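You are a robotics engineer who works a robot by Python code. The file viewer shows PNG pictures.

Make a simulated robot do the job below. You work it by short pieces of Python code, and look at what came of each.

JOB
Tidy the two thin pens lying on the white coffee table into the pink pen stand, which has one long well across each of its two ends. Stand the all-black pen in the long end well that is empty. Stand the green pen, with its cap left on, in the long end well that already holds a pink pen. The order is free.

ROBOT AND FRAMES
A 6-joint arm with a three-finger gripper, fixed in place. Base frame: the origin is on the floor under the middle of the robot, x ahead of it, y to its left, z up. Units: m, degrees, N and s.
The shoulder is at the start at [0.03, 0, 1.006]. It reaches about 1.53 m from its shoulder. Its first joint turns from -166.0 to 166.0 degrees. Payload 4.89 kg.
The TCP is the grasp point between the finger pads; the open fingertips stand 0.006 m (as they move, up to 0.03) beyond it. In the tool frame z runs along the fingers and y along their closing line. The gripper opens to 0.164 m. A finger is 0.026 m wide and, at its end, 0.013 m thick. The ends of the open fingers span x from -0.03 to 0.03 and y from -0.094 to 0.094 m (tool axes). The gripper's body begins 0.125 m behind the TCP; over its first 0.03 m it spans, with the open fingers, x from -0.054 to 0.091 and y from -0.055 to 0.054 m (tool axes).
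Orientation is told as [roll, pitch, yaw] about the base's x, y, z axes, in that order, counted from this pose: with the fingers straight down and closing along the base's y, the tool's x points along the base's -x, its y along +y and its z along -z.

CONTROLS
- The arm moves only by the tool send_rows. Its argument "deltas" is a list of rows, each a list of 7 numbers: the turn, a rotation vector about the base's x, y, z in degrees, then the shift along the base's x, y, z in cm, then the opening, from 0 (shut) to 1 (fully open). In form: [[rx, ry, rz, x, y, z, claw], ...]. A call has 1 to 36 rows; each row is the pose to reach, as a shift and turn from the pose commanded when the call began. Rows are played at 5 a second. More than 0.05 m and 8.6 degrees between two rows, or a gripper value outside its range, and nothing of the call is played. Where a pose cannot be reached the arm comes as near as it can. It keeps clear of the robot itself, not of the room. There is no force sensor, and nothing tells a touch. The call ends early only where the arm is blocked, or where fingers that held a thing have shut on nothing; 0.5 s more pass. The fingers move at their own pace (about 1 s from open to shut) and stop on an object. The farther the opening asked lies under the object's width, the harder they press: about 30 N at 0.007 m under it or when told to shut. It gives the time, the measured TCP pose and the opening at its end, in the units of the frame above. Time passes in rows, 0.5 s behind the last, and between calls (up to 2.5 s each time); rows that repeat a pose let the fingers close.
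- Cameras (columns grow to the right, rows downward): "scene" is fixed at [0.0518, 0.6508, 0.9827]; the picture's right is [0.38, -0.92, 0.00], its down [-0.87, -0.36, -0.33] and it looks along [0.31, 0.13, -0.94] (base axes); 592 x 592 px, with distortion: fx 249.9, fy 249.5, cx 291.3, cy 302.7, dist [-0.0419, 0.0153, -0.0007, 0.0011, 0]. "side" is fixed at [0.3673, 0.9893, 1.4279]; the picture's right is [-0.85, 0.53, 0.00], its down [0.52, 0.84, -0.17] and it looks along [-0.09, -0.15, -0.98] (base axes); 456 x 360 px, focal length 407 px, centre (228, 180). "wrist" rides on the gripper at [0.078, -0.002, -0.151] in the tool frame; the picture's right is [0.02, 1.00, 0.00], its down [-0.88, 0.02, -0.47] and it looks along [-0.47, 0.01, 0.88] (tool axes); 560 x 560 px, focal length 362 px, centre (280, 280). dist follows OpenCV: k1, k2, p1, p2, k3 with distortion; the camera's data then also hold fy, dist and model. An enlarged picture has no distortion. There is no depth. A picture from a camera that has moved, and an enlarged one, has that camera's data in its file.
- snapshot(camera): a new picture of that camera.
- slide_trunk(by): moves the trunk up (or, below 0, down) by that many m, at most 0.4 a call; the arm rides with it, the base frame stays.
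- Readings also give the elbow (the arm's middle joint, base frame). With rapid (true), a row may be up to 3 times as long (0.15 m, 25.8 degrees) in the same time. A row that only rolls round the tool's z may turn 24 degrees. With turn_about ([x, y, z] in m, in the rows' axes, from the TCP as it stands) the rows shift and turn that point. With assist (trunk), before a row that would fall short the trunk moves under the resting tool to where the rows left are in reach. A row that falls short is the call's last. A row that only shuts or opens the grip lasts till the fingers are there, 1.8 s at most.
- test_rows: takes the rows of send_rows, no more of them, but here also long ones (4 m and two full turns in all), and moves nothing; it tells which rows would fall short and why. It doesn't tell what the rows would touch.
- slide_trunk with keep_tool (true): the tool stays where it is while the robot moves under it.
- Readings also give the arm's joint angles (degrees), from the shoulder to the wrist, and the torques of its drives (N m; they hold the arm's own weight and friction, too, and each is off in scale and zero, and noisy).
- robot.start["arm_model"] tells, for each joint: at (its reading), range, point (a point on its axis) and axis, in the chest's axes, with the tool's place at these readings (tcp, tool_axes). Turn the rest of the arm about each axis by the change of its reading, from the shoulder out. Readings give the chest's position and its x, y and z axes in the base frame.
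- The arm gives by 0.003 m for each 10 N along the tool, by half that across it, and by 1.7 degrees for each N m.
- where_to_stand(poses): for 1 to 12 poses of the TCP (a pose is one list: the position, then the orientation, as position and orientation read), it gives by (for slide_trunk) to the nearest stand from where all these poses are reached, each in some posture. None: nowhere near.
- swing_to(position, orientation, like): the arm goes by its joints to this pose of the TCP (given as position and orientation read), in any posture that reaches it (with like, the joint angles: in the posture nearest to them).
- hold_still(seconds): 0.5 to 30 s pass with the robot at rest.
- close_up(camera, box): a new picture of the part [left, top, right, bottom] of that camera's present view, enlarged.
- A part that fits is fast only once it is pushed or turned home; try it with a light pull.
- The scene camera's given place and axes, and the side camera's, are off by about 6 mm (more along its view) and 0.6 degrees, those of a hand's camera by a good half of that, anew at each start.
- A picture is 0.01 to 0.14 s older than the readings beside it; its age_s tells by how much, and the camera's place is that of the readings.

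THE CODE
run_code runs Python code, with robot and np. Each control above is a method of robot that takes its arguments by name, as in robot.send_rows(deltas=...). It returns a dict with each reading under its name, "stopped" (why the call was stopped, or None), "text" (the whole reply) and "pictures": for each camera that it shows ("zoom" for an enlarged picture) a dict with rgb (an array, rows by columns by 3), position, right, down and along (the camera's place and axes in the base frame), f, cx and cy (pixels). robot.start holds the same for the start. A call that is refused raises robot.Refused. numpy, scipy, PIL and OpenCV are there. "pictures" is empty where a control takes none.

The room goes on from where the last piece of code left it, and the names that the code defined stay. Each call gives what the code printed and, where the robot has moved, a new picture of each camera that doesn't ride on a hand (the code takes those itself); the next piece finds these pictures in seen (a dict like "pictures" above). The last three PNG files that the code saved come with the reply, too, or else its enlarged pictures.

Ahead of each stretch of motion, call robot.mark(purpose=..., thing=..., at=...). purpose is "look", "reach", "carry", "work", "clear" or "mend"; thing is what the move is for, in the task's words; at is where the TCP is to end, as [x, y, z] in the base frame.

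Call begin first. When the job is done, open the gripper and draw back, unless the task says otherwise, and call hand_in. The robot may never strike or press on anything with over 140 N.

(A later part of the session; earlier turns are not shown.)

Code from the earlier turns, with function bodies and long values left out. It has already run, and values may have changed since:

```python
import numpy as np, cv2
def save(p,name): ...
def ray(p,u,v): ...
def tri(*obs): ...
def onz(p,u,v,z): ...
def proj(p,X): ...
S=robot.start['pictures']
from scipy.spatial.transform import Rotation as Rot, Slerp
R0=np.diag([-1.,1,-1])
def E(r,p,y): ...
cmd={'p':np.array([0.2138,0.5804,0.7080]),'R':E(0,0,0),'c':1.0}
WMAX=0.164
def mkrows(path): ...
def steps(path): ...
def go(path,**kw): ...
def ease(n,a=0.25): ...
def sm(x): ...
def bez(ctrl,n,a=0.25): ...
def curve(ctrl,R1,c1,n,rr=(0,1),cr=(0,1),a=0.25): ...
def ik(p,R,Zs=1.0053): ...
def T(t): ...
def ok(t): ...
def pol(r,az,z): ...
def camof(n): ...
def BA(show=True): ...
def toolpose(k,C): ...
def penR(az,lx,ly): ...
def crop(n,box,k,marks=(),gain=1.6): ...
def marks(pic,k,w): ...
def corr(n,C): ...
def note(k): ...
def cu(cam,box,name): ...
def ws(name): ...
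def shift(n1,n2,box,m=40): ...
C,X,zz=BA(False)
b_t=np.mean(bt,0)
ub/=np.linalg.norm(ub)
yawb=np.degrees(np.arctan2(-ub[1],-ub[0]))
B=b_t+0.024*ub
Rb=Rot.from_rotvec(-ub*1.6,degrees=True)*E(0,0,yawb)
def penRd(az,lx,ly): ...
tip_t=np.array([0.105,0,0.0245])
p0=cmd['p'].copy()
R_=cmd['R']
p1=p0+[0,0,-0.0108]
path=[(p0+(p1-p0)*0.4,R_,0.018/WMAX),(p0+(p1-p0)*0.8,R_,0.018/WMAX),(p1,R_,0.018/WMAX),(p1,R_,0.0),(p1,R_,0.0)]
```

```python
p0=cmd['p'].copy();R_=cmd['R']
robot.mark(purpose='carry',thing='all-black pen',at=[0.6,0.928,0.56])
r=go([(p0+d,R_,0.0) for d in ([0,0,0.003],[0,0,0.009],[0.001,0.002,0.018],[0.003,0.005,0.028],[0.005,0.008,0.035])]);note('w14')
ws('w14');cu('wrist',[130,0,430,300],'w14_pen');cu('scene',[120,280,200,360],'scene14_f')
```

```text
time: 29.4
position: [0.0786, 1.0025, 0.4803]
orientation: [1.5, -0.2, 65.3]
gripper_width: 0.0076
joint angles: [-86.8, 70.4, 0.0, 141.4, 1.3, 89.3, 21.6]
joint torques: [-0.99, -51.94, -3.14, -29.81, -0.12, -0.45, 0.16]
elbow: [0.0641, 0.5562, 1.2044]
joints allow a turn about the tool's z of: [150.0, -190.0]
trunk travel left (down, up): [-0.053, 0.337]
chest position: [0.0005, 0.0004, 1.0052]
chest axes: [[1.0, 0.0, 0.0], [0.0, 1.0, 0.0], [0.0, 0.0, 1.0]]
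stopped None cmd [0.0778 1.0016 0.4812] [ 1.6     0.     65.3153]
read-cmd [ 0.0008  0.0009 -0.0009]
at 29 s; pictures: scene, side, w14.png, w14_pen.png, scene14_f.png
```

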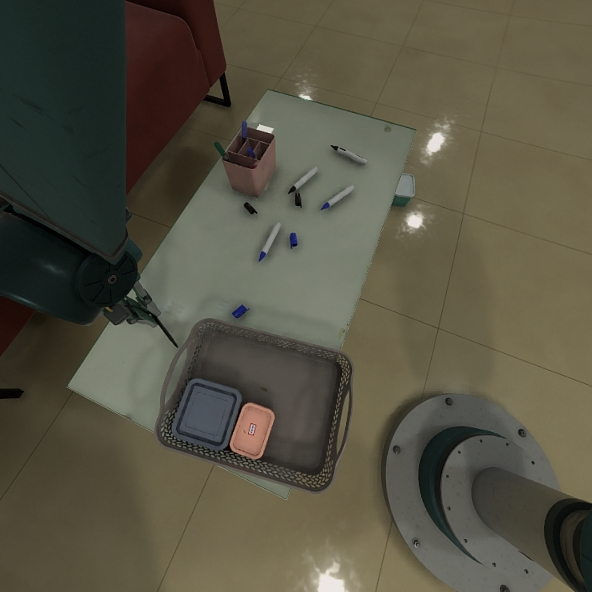

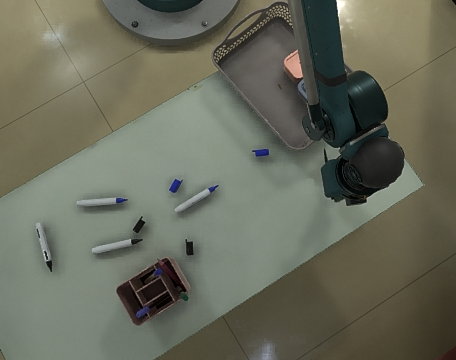

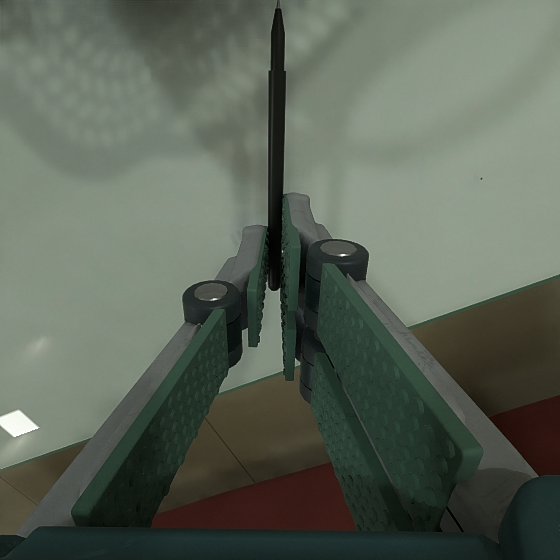

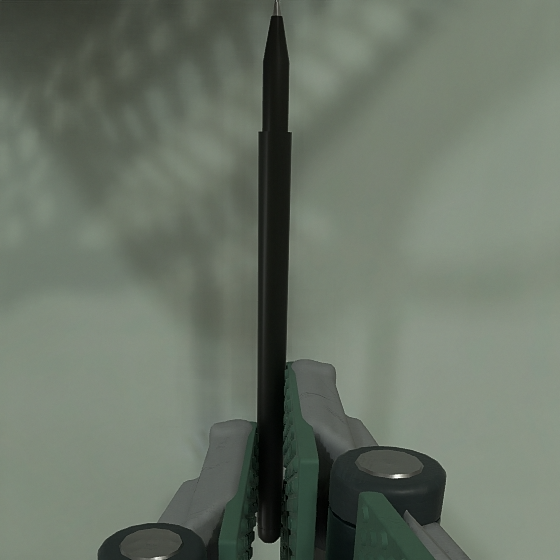

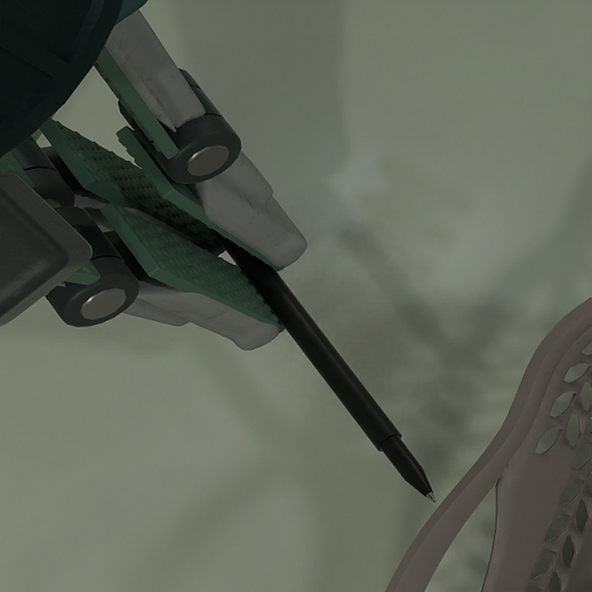

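```python
print('slip',shift('w13','w14',(262,55,294,90),10))
p_,R_=toolpose('w14',C)
for n,a,b in(('tip',(277,-2),(435,501)),('cone',(277,15),(429,493)),('shoulder',(275,131),(389,442))):
    T_,e=tri((corr('w14_pen',C),*a),(corr('scene14_f',C),*b));print(n,R_.T@(T_-p_),e)
    if n=='tip':tip_t=R_.T@(T_-p_)
Rk,Rtk=penRd(83,3,-2.5)
pre=np.array([0.598,0.957,0.545])-Rtk@tip_t;fin=np.array([0.596,0.958,0.455])-Rtk@tip_t
p0=cmd['p']
path=curve([p0+[0.02,0.01,0.12],[0.30,0.97,0.70],pre+[-0.04,0,0.10],pre],Rk,0.0,24,rr=(0.05,0.9),a=0.22)
print(steps(path))
for p,R,c in path+[(fin,Rk,0.)]:
    Rt=R.as_matrix()@R0;print(p,'tip',p+Rt@tip_t,'cam',p+Rt@[0.097,0,-0.165],ik(p,R))
print(ok(path+[((pre+fin)/2,Rk,0.),(fin,Rk,0.)]))
```

```text
slip (array([0.2548, 0.0141]), np.float32(0.9528214))
tip [ 0.1058 -0.0005  0.0241] [np.float64(0.00014164895699621678), np.float64(0.00014164895699620727)]
cone [ 0.1029 -0.0005  0.0236] [np.float64(0.00023776498658412582), np.float64(0.000237764986584125)]
shoulder [ 0.0821 -0.0004  0.0238] [np.float64(0.00010185951450425615), np.float64(0.00010185951450426949)]
(24, np.float64(0.031099378536415898), np.float64(5.553391869182116))
[0.0787 1.0019 0.4858] tip [0.0344 0.9058 0.4617] cam [0.0424 0.9119 0.6507] [-86.8  69.9 141.1   1.5  89.4  21.5]
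[0.0822 1.0026 0.4987] tip [0.0381 0.9067 0.4736] cam [0.0456 0.911  0.6627] [-86.6  68.8 140.8   1.4  88.9  21.2]
[0.0906 1.0029 0.5179] tip [0.047  0.9078 0.489 ] cam [0.0527 0.9052 0.6782] [-86.3  66.7 141.1   1.   86.8  20.6]
[0.105  1.002  0.5404] tip [0.0626 0.9086 0.5051] cam [0.0653 0.8946 0.6938] [-85.6  63.9 141.9   0.4  83.3  19.5]
[0.1249 0.9999 0.563 ] tip [0.0841 0.9092 0.5195] cam [0.083  0.8804 0.7066] [-84.6  61.  143.2  -0.2  78.7  18. ]
[0.1479 0.9968 0.5836] tip [0.1092 0.9101 0.5311] cam [0.1041 0.8646 0.7148] [-83.4  58.4 145.   -0.6  73.4  16.2]
[0.1728 0.9932 0.6019] tip [0.1364 0.9113 0.5406] cam [0.1273 0.8489 0.7191] [-82.   56.2 146.9  -0.6  67.9  14.1]
[0.199  0.9891 0.6182] tip [0.165  0.913  0.5487] cam [0.1522 0.8341 0.7203] [-80.4  54.5 148.8  -0.2  62.4  11.7]
[0.226  0.9848 0.6329] tip [0.1947 0.9151 0.5558] cam [0.1786 0.8205 0.719 ] [-78.5  53.3 150.8   0.8  56.9   8.9]
[0.2539 0.9802 0.646 ] tip [0.2252 0.9178 0.562 ] cam [0.2062 0.8083 0.7153] [-76.6  52.6 152.9   2.5  51.5   5.5]
[0.2823 0.9755 0.6578] tip [0.2563 0.9209 0.5677] cam [0.235  0.7974 0.7095] [-74.4  52.4 154.9   5.2  46.1   1.4]
[0.3112 0.9708 0.6682] tip [0.2881 0.9245 0.5728] cam [0.2647 0.7882 0.702 ] [-72.1  52.7 157.    9.1  41.   -3.8]
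[0.3405 0.9659 0.6773] tip [0.3203 0.9286 0.5775] cam [0.2953 0.7806 0.6928] [-69.7  53.5 158.9  14.6  36.2 -10.3]
[0.3702 0.961  0.6851] tip [0.3529 0.933  0.5817] cam [0.3268 0.7747 0.6822] [-67.2  54.8 160.6  22.2  32.  -18.6]
[0.4003 0.9562 0.6915] tip [0.3858 0.9377 0.5855] cam [0.359  0.7705 0.6701] [-64.6  56.5 162.2  32.1  28.6 -29.1]
[0.4306 0.9513 0.6962] tip [0.4189 0.9426 0.5887] cam [0.392  0.7681 0.6567] [-62.   58.6 163.5  44.5  26.3 -41.8]
[0.4612 0.9465 0.6991] tip [0.4522 0.9478 0.591 ] cam [0.4257 0.7674 0.6418] [-59.5  61.  164.4  58.6  25.4 -55.9]
[0.4919 0.9418 0.6997] tip [0.4855 0.9525 0.5918] cam [0.4597 0.7681 0.626 ] [-57.1  63.7 164.8  72.2  26.  -69.3]
[0.5226 0.9374 0.6971] tip [0.5181 0.9561 0.5903] cam [0.4934 0.7695 0.6099] [-54.8  66.5 164.8  83.   27.8 -79.8]
[0.5516 0.9334 0.6903] tip [0.5486 0.9581 0.5847] cam [0.5249 0.7705 0.5934] [-52.8  69.1 164.3  90.   29.9 -86.5]
[0.5755 0.9305 0.6789] tip [0.5733 0.9584 0.574 ] cam [0.5501 0.7705 0.5769] [-51.3  71.4 163.8  93.5  31.7 -89.6]
[0.5911 0.929  0.665 ] tip [0.589  0.9574 0.5603] cam [0.5659 0.7696 0.5622] [-50.4  73.  163.4  93.9  32.7 -90. ]
[0.5982 0.9286 0.6539] tip [0.5962 0.957  0.5491] cam [0.5731 0.7692 0.551 ] [-50.   74.2 163.3  93.9  33.1 -90. ]
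[0.6001 0.9286 0.6497] tip [0.598 0.957 0.545] cam [0.5749 0.7691 0.5469] [-49.9  74.6 163.3  93.9  33.2 -90. ]
[0.5981 0.9296 0.5597] tip [0.596 0.958 0.455] cam [0.5729 0.7701 0.4569] [-50.   83.  165.2  93.9  33.  -90. ]
(True, 'every row is in reach')
at 29 s; pictures: scene, side
```

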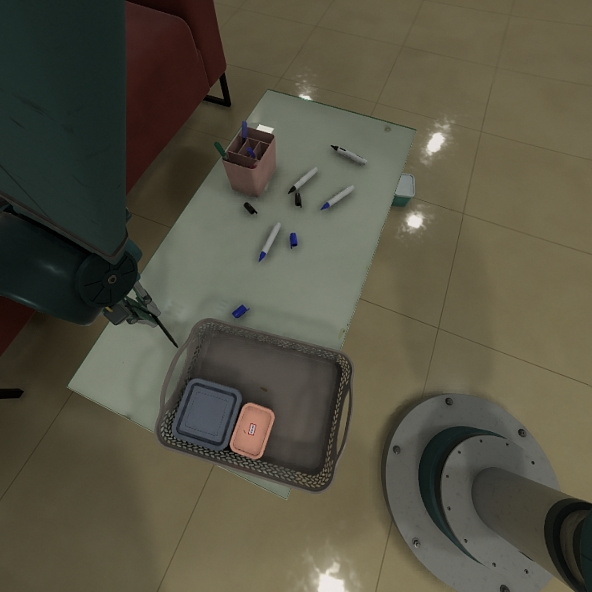

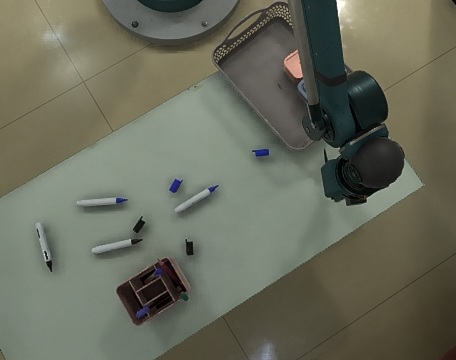

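```python
robot.mark(purpose='carry',thing='all-black pen',at=[float(v) for v in fin])
r=go(path);note('w15')
ws('w15');cu('scene',[195,85,295,185],'scene15_s');cu('side',[85,245,180,340],'side15_s')
print('slip',shift('w14','w15',(262,55,294,90),10))
p_,R_=toolpose('w15',C);tp=p_+R_@tip_t;print('tip',tp,proj(corr('scene15_s',C),tp),proj(corr('side15_s',C),tp),'axis',-R_[:,0])
```

```text
time: 34.7
position: [0.6009, 0.9285, 0.6491]
orientation: [124.5, -86.0, -41.7]
gripper_width: 0.0071
joint angles: [-50.0, 74.7, 0.0, 163.4, 94.2, 32.8, -90.2]
joint torques: [-0.77, -47.77, -3.26, -20.54, 1.86, -0.29, 0.12]
elbow: [0.3985, 0.4385, 1.162]
joints allow a turn about the tool's z of: [260.0, -80.0]
trunk travel left (down, up): [-0.053, 0.337]
chest position: [0.0005, 0.0004, 1.0053]
chest axes: [[1.0, -0.0001, 0.0], [0.0001, 1.0, 0.0], [0.0, 0.0, 1.0]]
stopped None cmd [0.6001 0.9286 0.6497] [122.8583 -86.0978 -39.7977]
read-cmd [ 0.0008 -0.0001 -0.0006]
slip (array([0.1795, 0.2156]), np.float32(0.72495854))
tip [0.5985 0.9573 0.5448] [408.3285 253.319 ] [194.303  191.4365] axis [ 0.0521 -0.0464  0.9976]
at 35 s; pictures: scene, side, w15.png, scene15_s.png, side15_s.png
```

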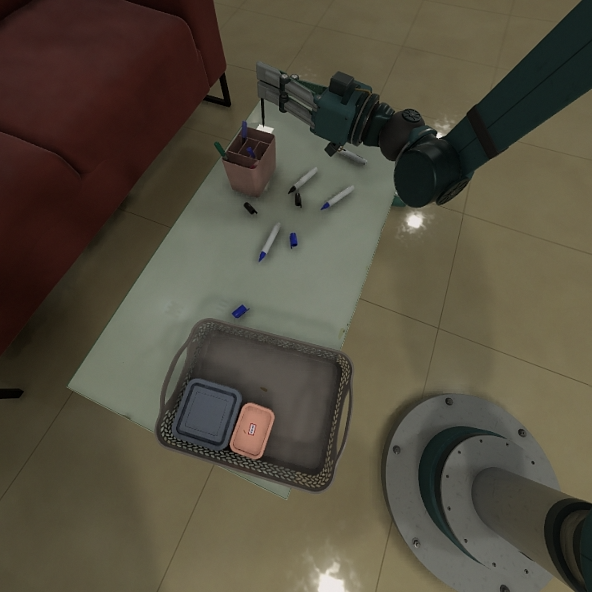

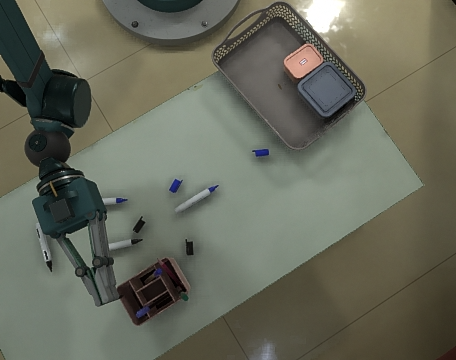

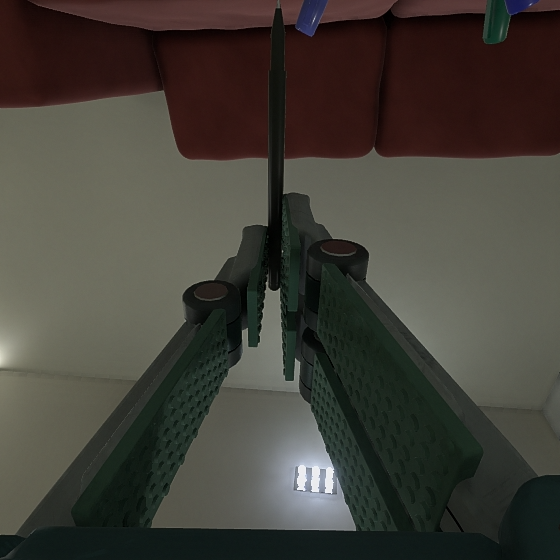

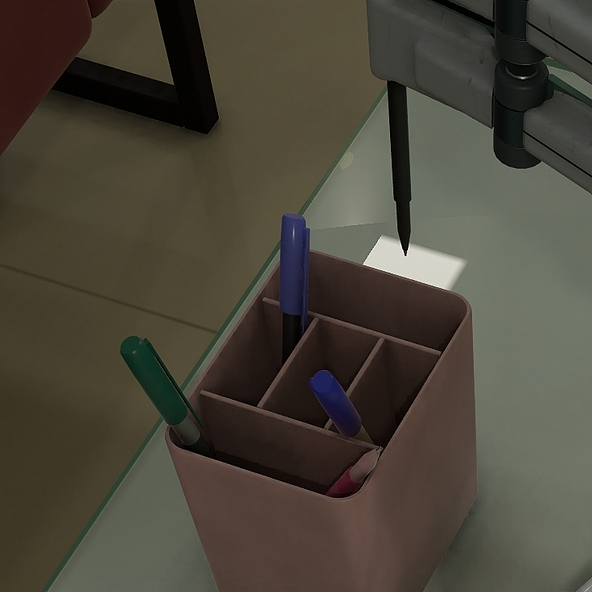

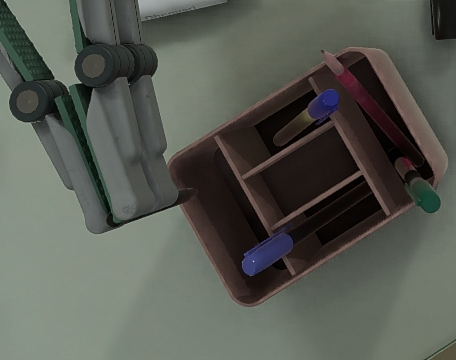

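```python
T_,e=tri((corr('scene15_s',C),405.5,256),(corr('w15',C),278.5,-1));print(T_,e)
p0=cmd['p'].copy();fin=p0+np.array([0.595,0.959,0.454])-(T_+tp)/2;print(fin,ik(fin,cmd['R']))
path=curve([fin],cmd['R'],0.0,8,a=0.4)
o,s=ok(path);print(s);assert o
robot.mark(purpose='carry',thing='all-black pen',at=[float(v) for v in fin])
r=go(path);note('w16')
ws('w16');cu('scene',[205,85,365,245],'scene16_s');cu('side',[85,245,180,340],'side16_s')
```

```text
[0.5982 0.9585 0.5442] [np.float64(0.0005445930949167079), np.float64(0.0005445930949166405)]
[0.5967 0.9297 0.5592] [-50.1  83.  165.3  93.9  32.9 -90. ]
every row is in reach
time: 36.5
position: [0.5978, 0.9289, 0.5584]
orientation: [125.6, -86.1, -42.8]
gripper_width: 0.0071
joint angles: [-50.2, 83.2, 0.0, 165.3, 94.4, 32.6, -90.4]
joint torques: [-1.31, -48.76, -3.06, -20.5, 2.0, -0.17, 0.05]
elbow: [0.4049, 0.4511, 1.0758]
joints allow a turn about the tool's z of: [260.0, -80.0]
trunk travel left (down, up): [-0.053, 0.337]
chest position: [0.0005, 0.0004, 1.0053]
chest axes: [[1.0, 0.0, 0.0], [0.0, 1.0, 0.0], [0.0, 0.0, 1.0]]
stopped None cmd [0.5967 0.9297 0.5592] [122.8583 -86.0978 -39.7977]
read-cmd [ 0.0011 -0.0008 -0.0008]
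at 37 s; pictures: scene, side, w16.png, scene16_s.png, side16_s.png
```

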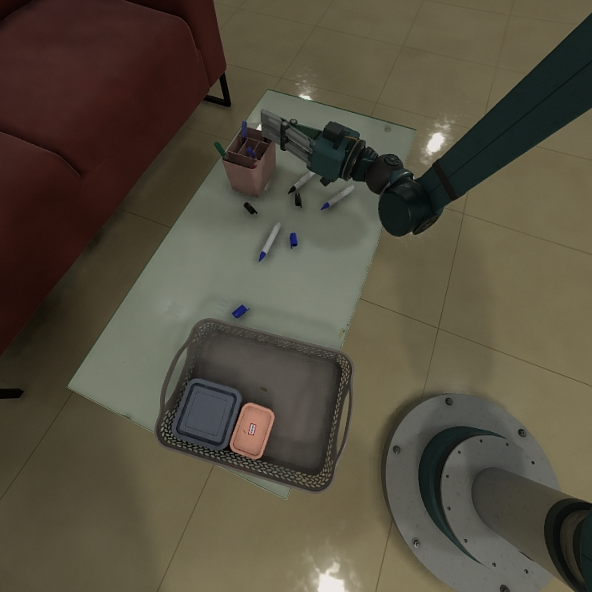

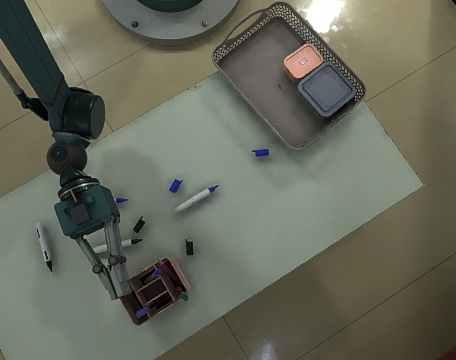

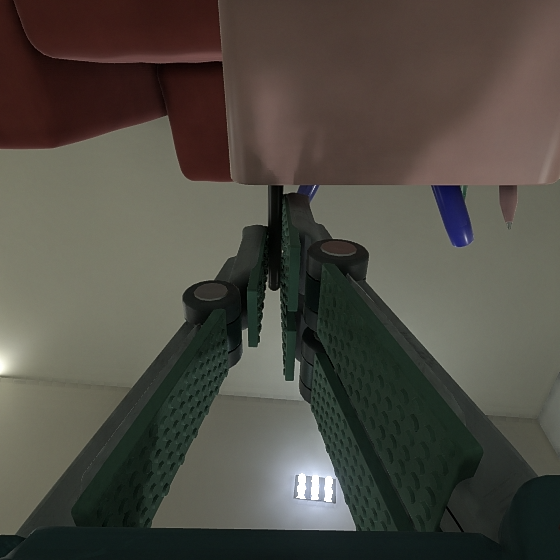

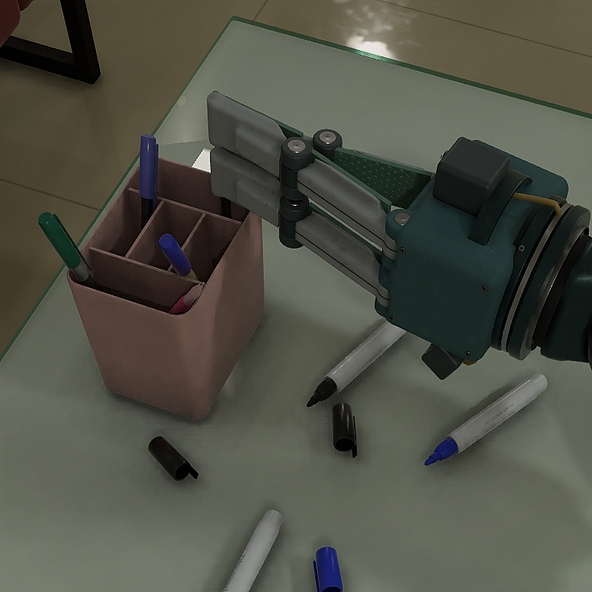

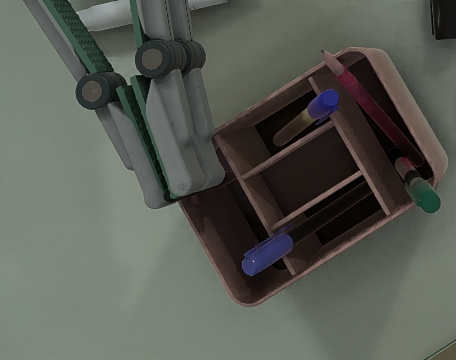

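```python
p0=cmd['p'].copy();R_=cmd['R'];co=0.024/WMAX
end=p0+[0.01,-0.04,0.17]
cmd['c']=co
path=[(p0,R_,co)]+curve([p0+[0,0,0.09],end],R_,1.0,10,cr=(0.4,1),a=0.35)
o,s=ok(path);print(s,steps(path),ik(end,R_));assert o
robot.mark(purpose='clear',thing='all-black pen',at=[float(v) for v in end])
r=go(path);note('w17')
cu('scene',[205,110,300,205],'scene17_s');cu('side',[105,245,200,340],'side17_s')
crop('side17_s',(60,20,400,330),3,gain=2.2).save('a.png')
```

```text
every row is in reach (11, np.float64(0.02368416242741694), np.float64(0.0)) [-47.7  66.5 163.   93.7  35.3 -89.7]
time: 39.6
position: [0.6077, 0.8922, 0.7281]
orientation: [122.7, -86.1, -39.6]
gripper_width: 0.1637
joint angles: [-47.8, 66.6, 0.0, 162.9, 93.7, 35.3, -89.7]
joint torques: [-0.39, -45.54, -2.87, -20.35, 2.52, -0.26, 0.04]
elbow: [0.398, 0.4003, 1.2411]
joints allow a turn about the tool's z of: [260.0, -80.0]
trunk travel left (down, up): [-0.053, 0.337]
chest position: [0.0005, 0.0004, 1.0052]
chest axes: [[1.0, 0.0, 0.0], [0.0, 1.0, 0.0], [0.0, 0.0, 1.0]]
stopped None cmd [0.6067 0.8897 0.7292] [122.8583 -86.0978 -39.7977]
read-cmd [ 0.001   0.0025 -0.0011]
at 40 s; pictures: scene, side, scene17_s.png, side17_s.png, a.png
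```

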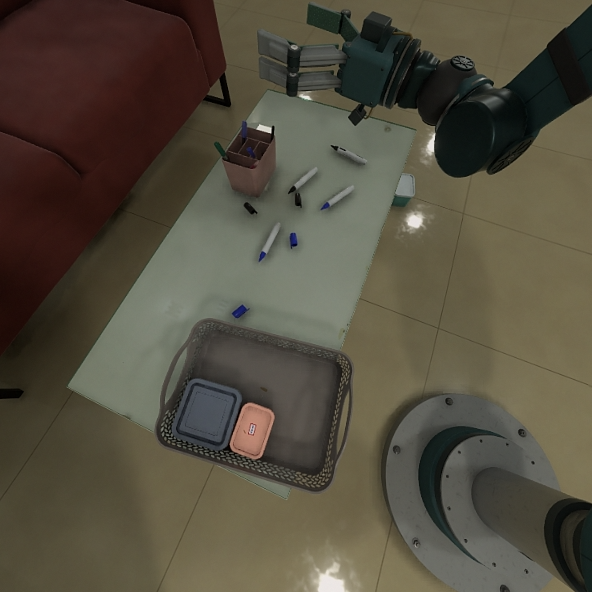

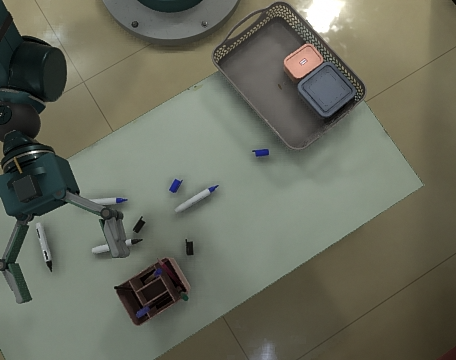

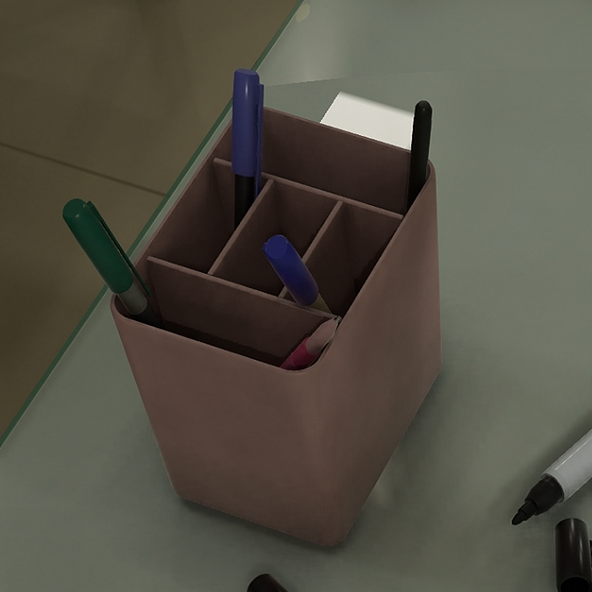

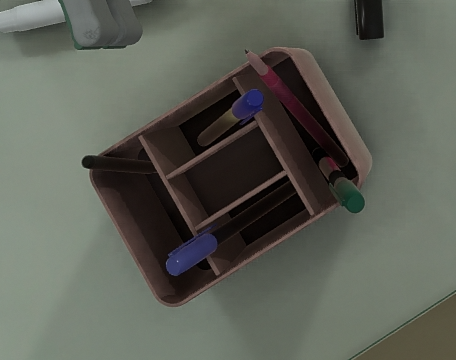

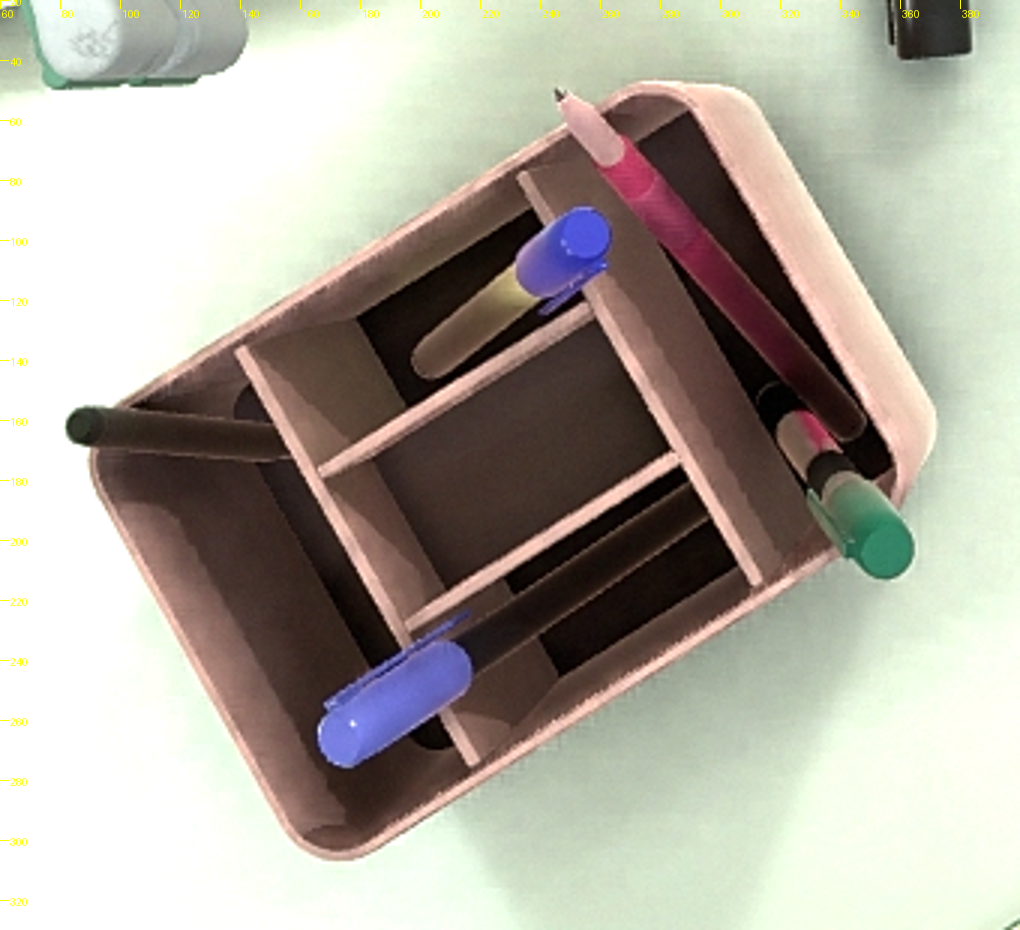

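```python
a,b=corr('scene17_s',C),corr('side17_s',C)
top,e=tri((a,423.5,104),(b,87,161.5));print('black top',top,e)
def plane(c,p,q):return np.cross(ray(c,*p)[1],ray(c,*q)[1])
ax=np.cross(plane(a,(423.5,108),(416,180)),plane(b,(88,161.5),(150,167)));ax/=np.linalg.norm(ax);ax*=np.sign(ax[2])
print('lean',np.degrees(np.arccos(ax[2])),'tip',top-0.129*ax)
print('green top',tri((a,74,207),(b,355,205)))
for k in('scene','side'):
    d=np.abs(cv2.GaussianBlur(seen[k]['rgb'].astype(np.float32),(3,3),0)-cv2.GaussianBlur(S[k]['rgb'].astype(np.float32),(3,3),0))
    save(np.clip(d*4,0,255).astype(np.uint8),'diff_'+k+'.png')
```

```text
black top [0.6041 0.9344 0.5501] [np.float64(0.00018048280844174485), np.float64(0.00018048280844179976)]
lean 10.2032550785308 tip [0.5982 0.9564 0.4231]
green top (array([0.4898, 1.0313, 0.5586]), [np.float64(4.756703472806691e-05), np.float64(4.756703472808814e-05)])
at 40 s; pictures: diff_scene.png, diff_side.png
```

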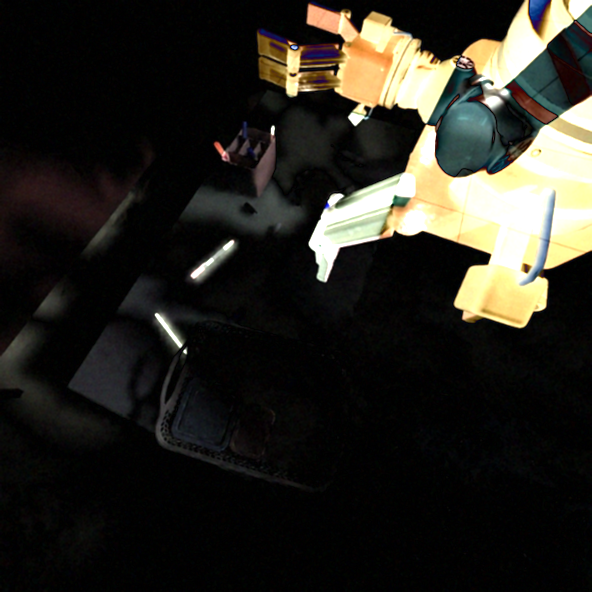

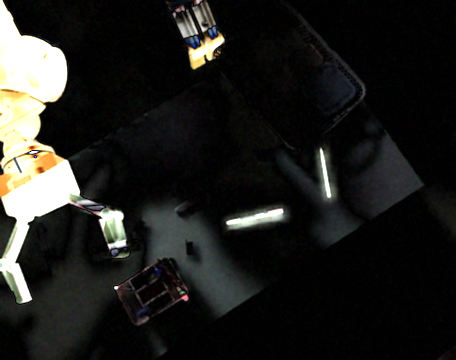

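Request:
hand_in()

```text
Handed in.
```

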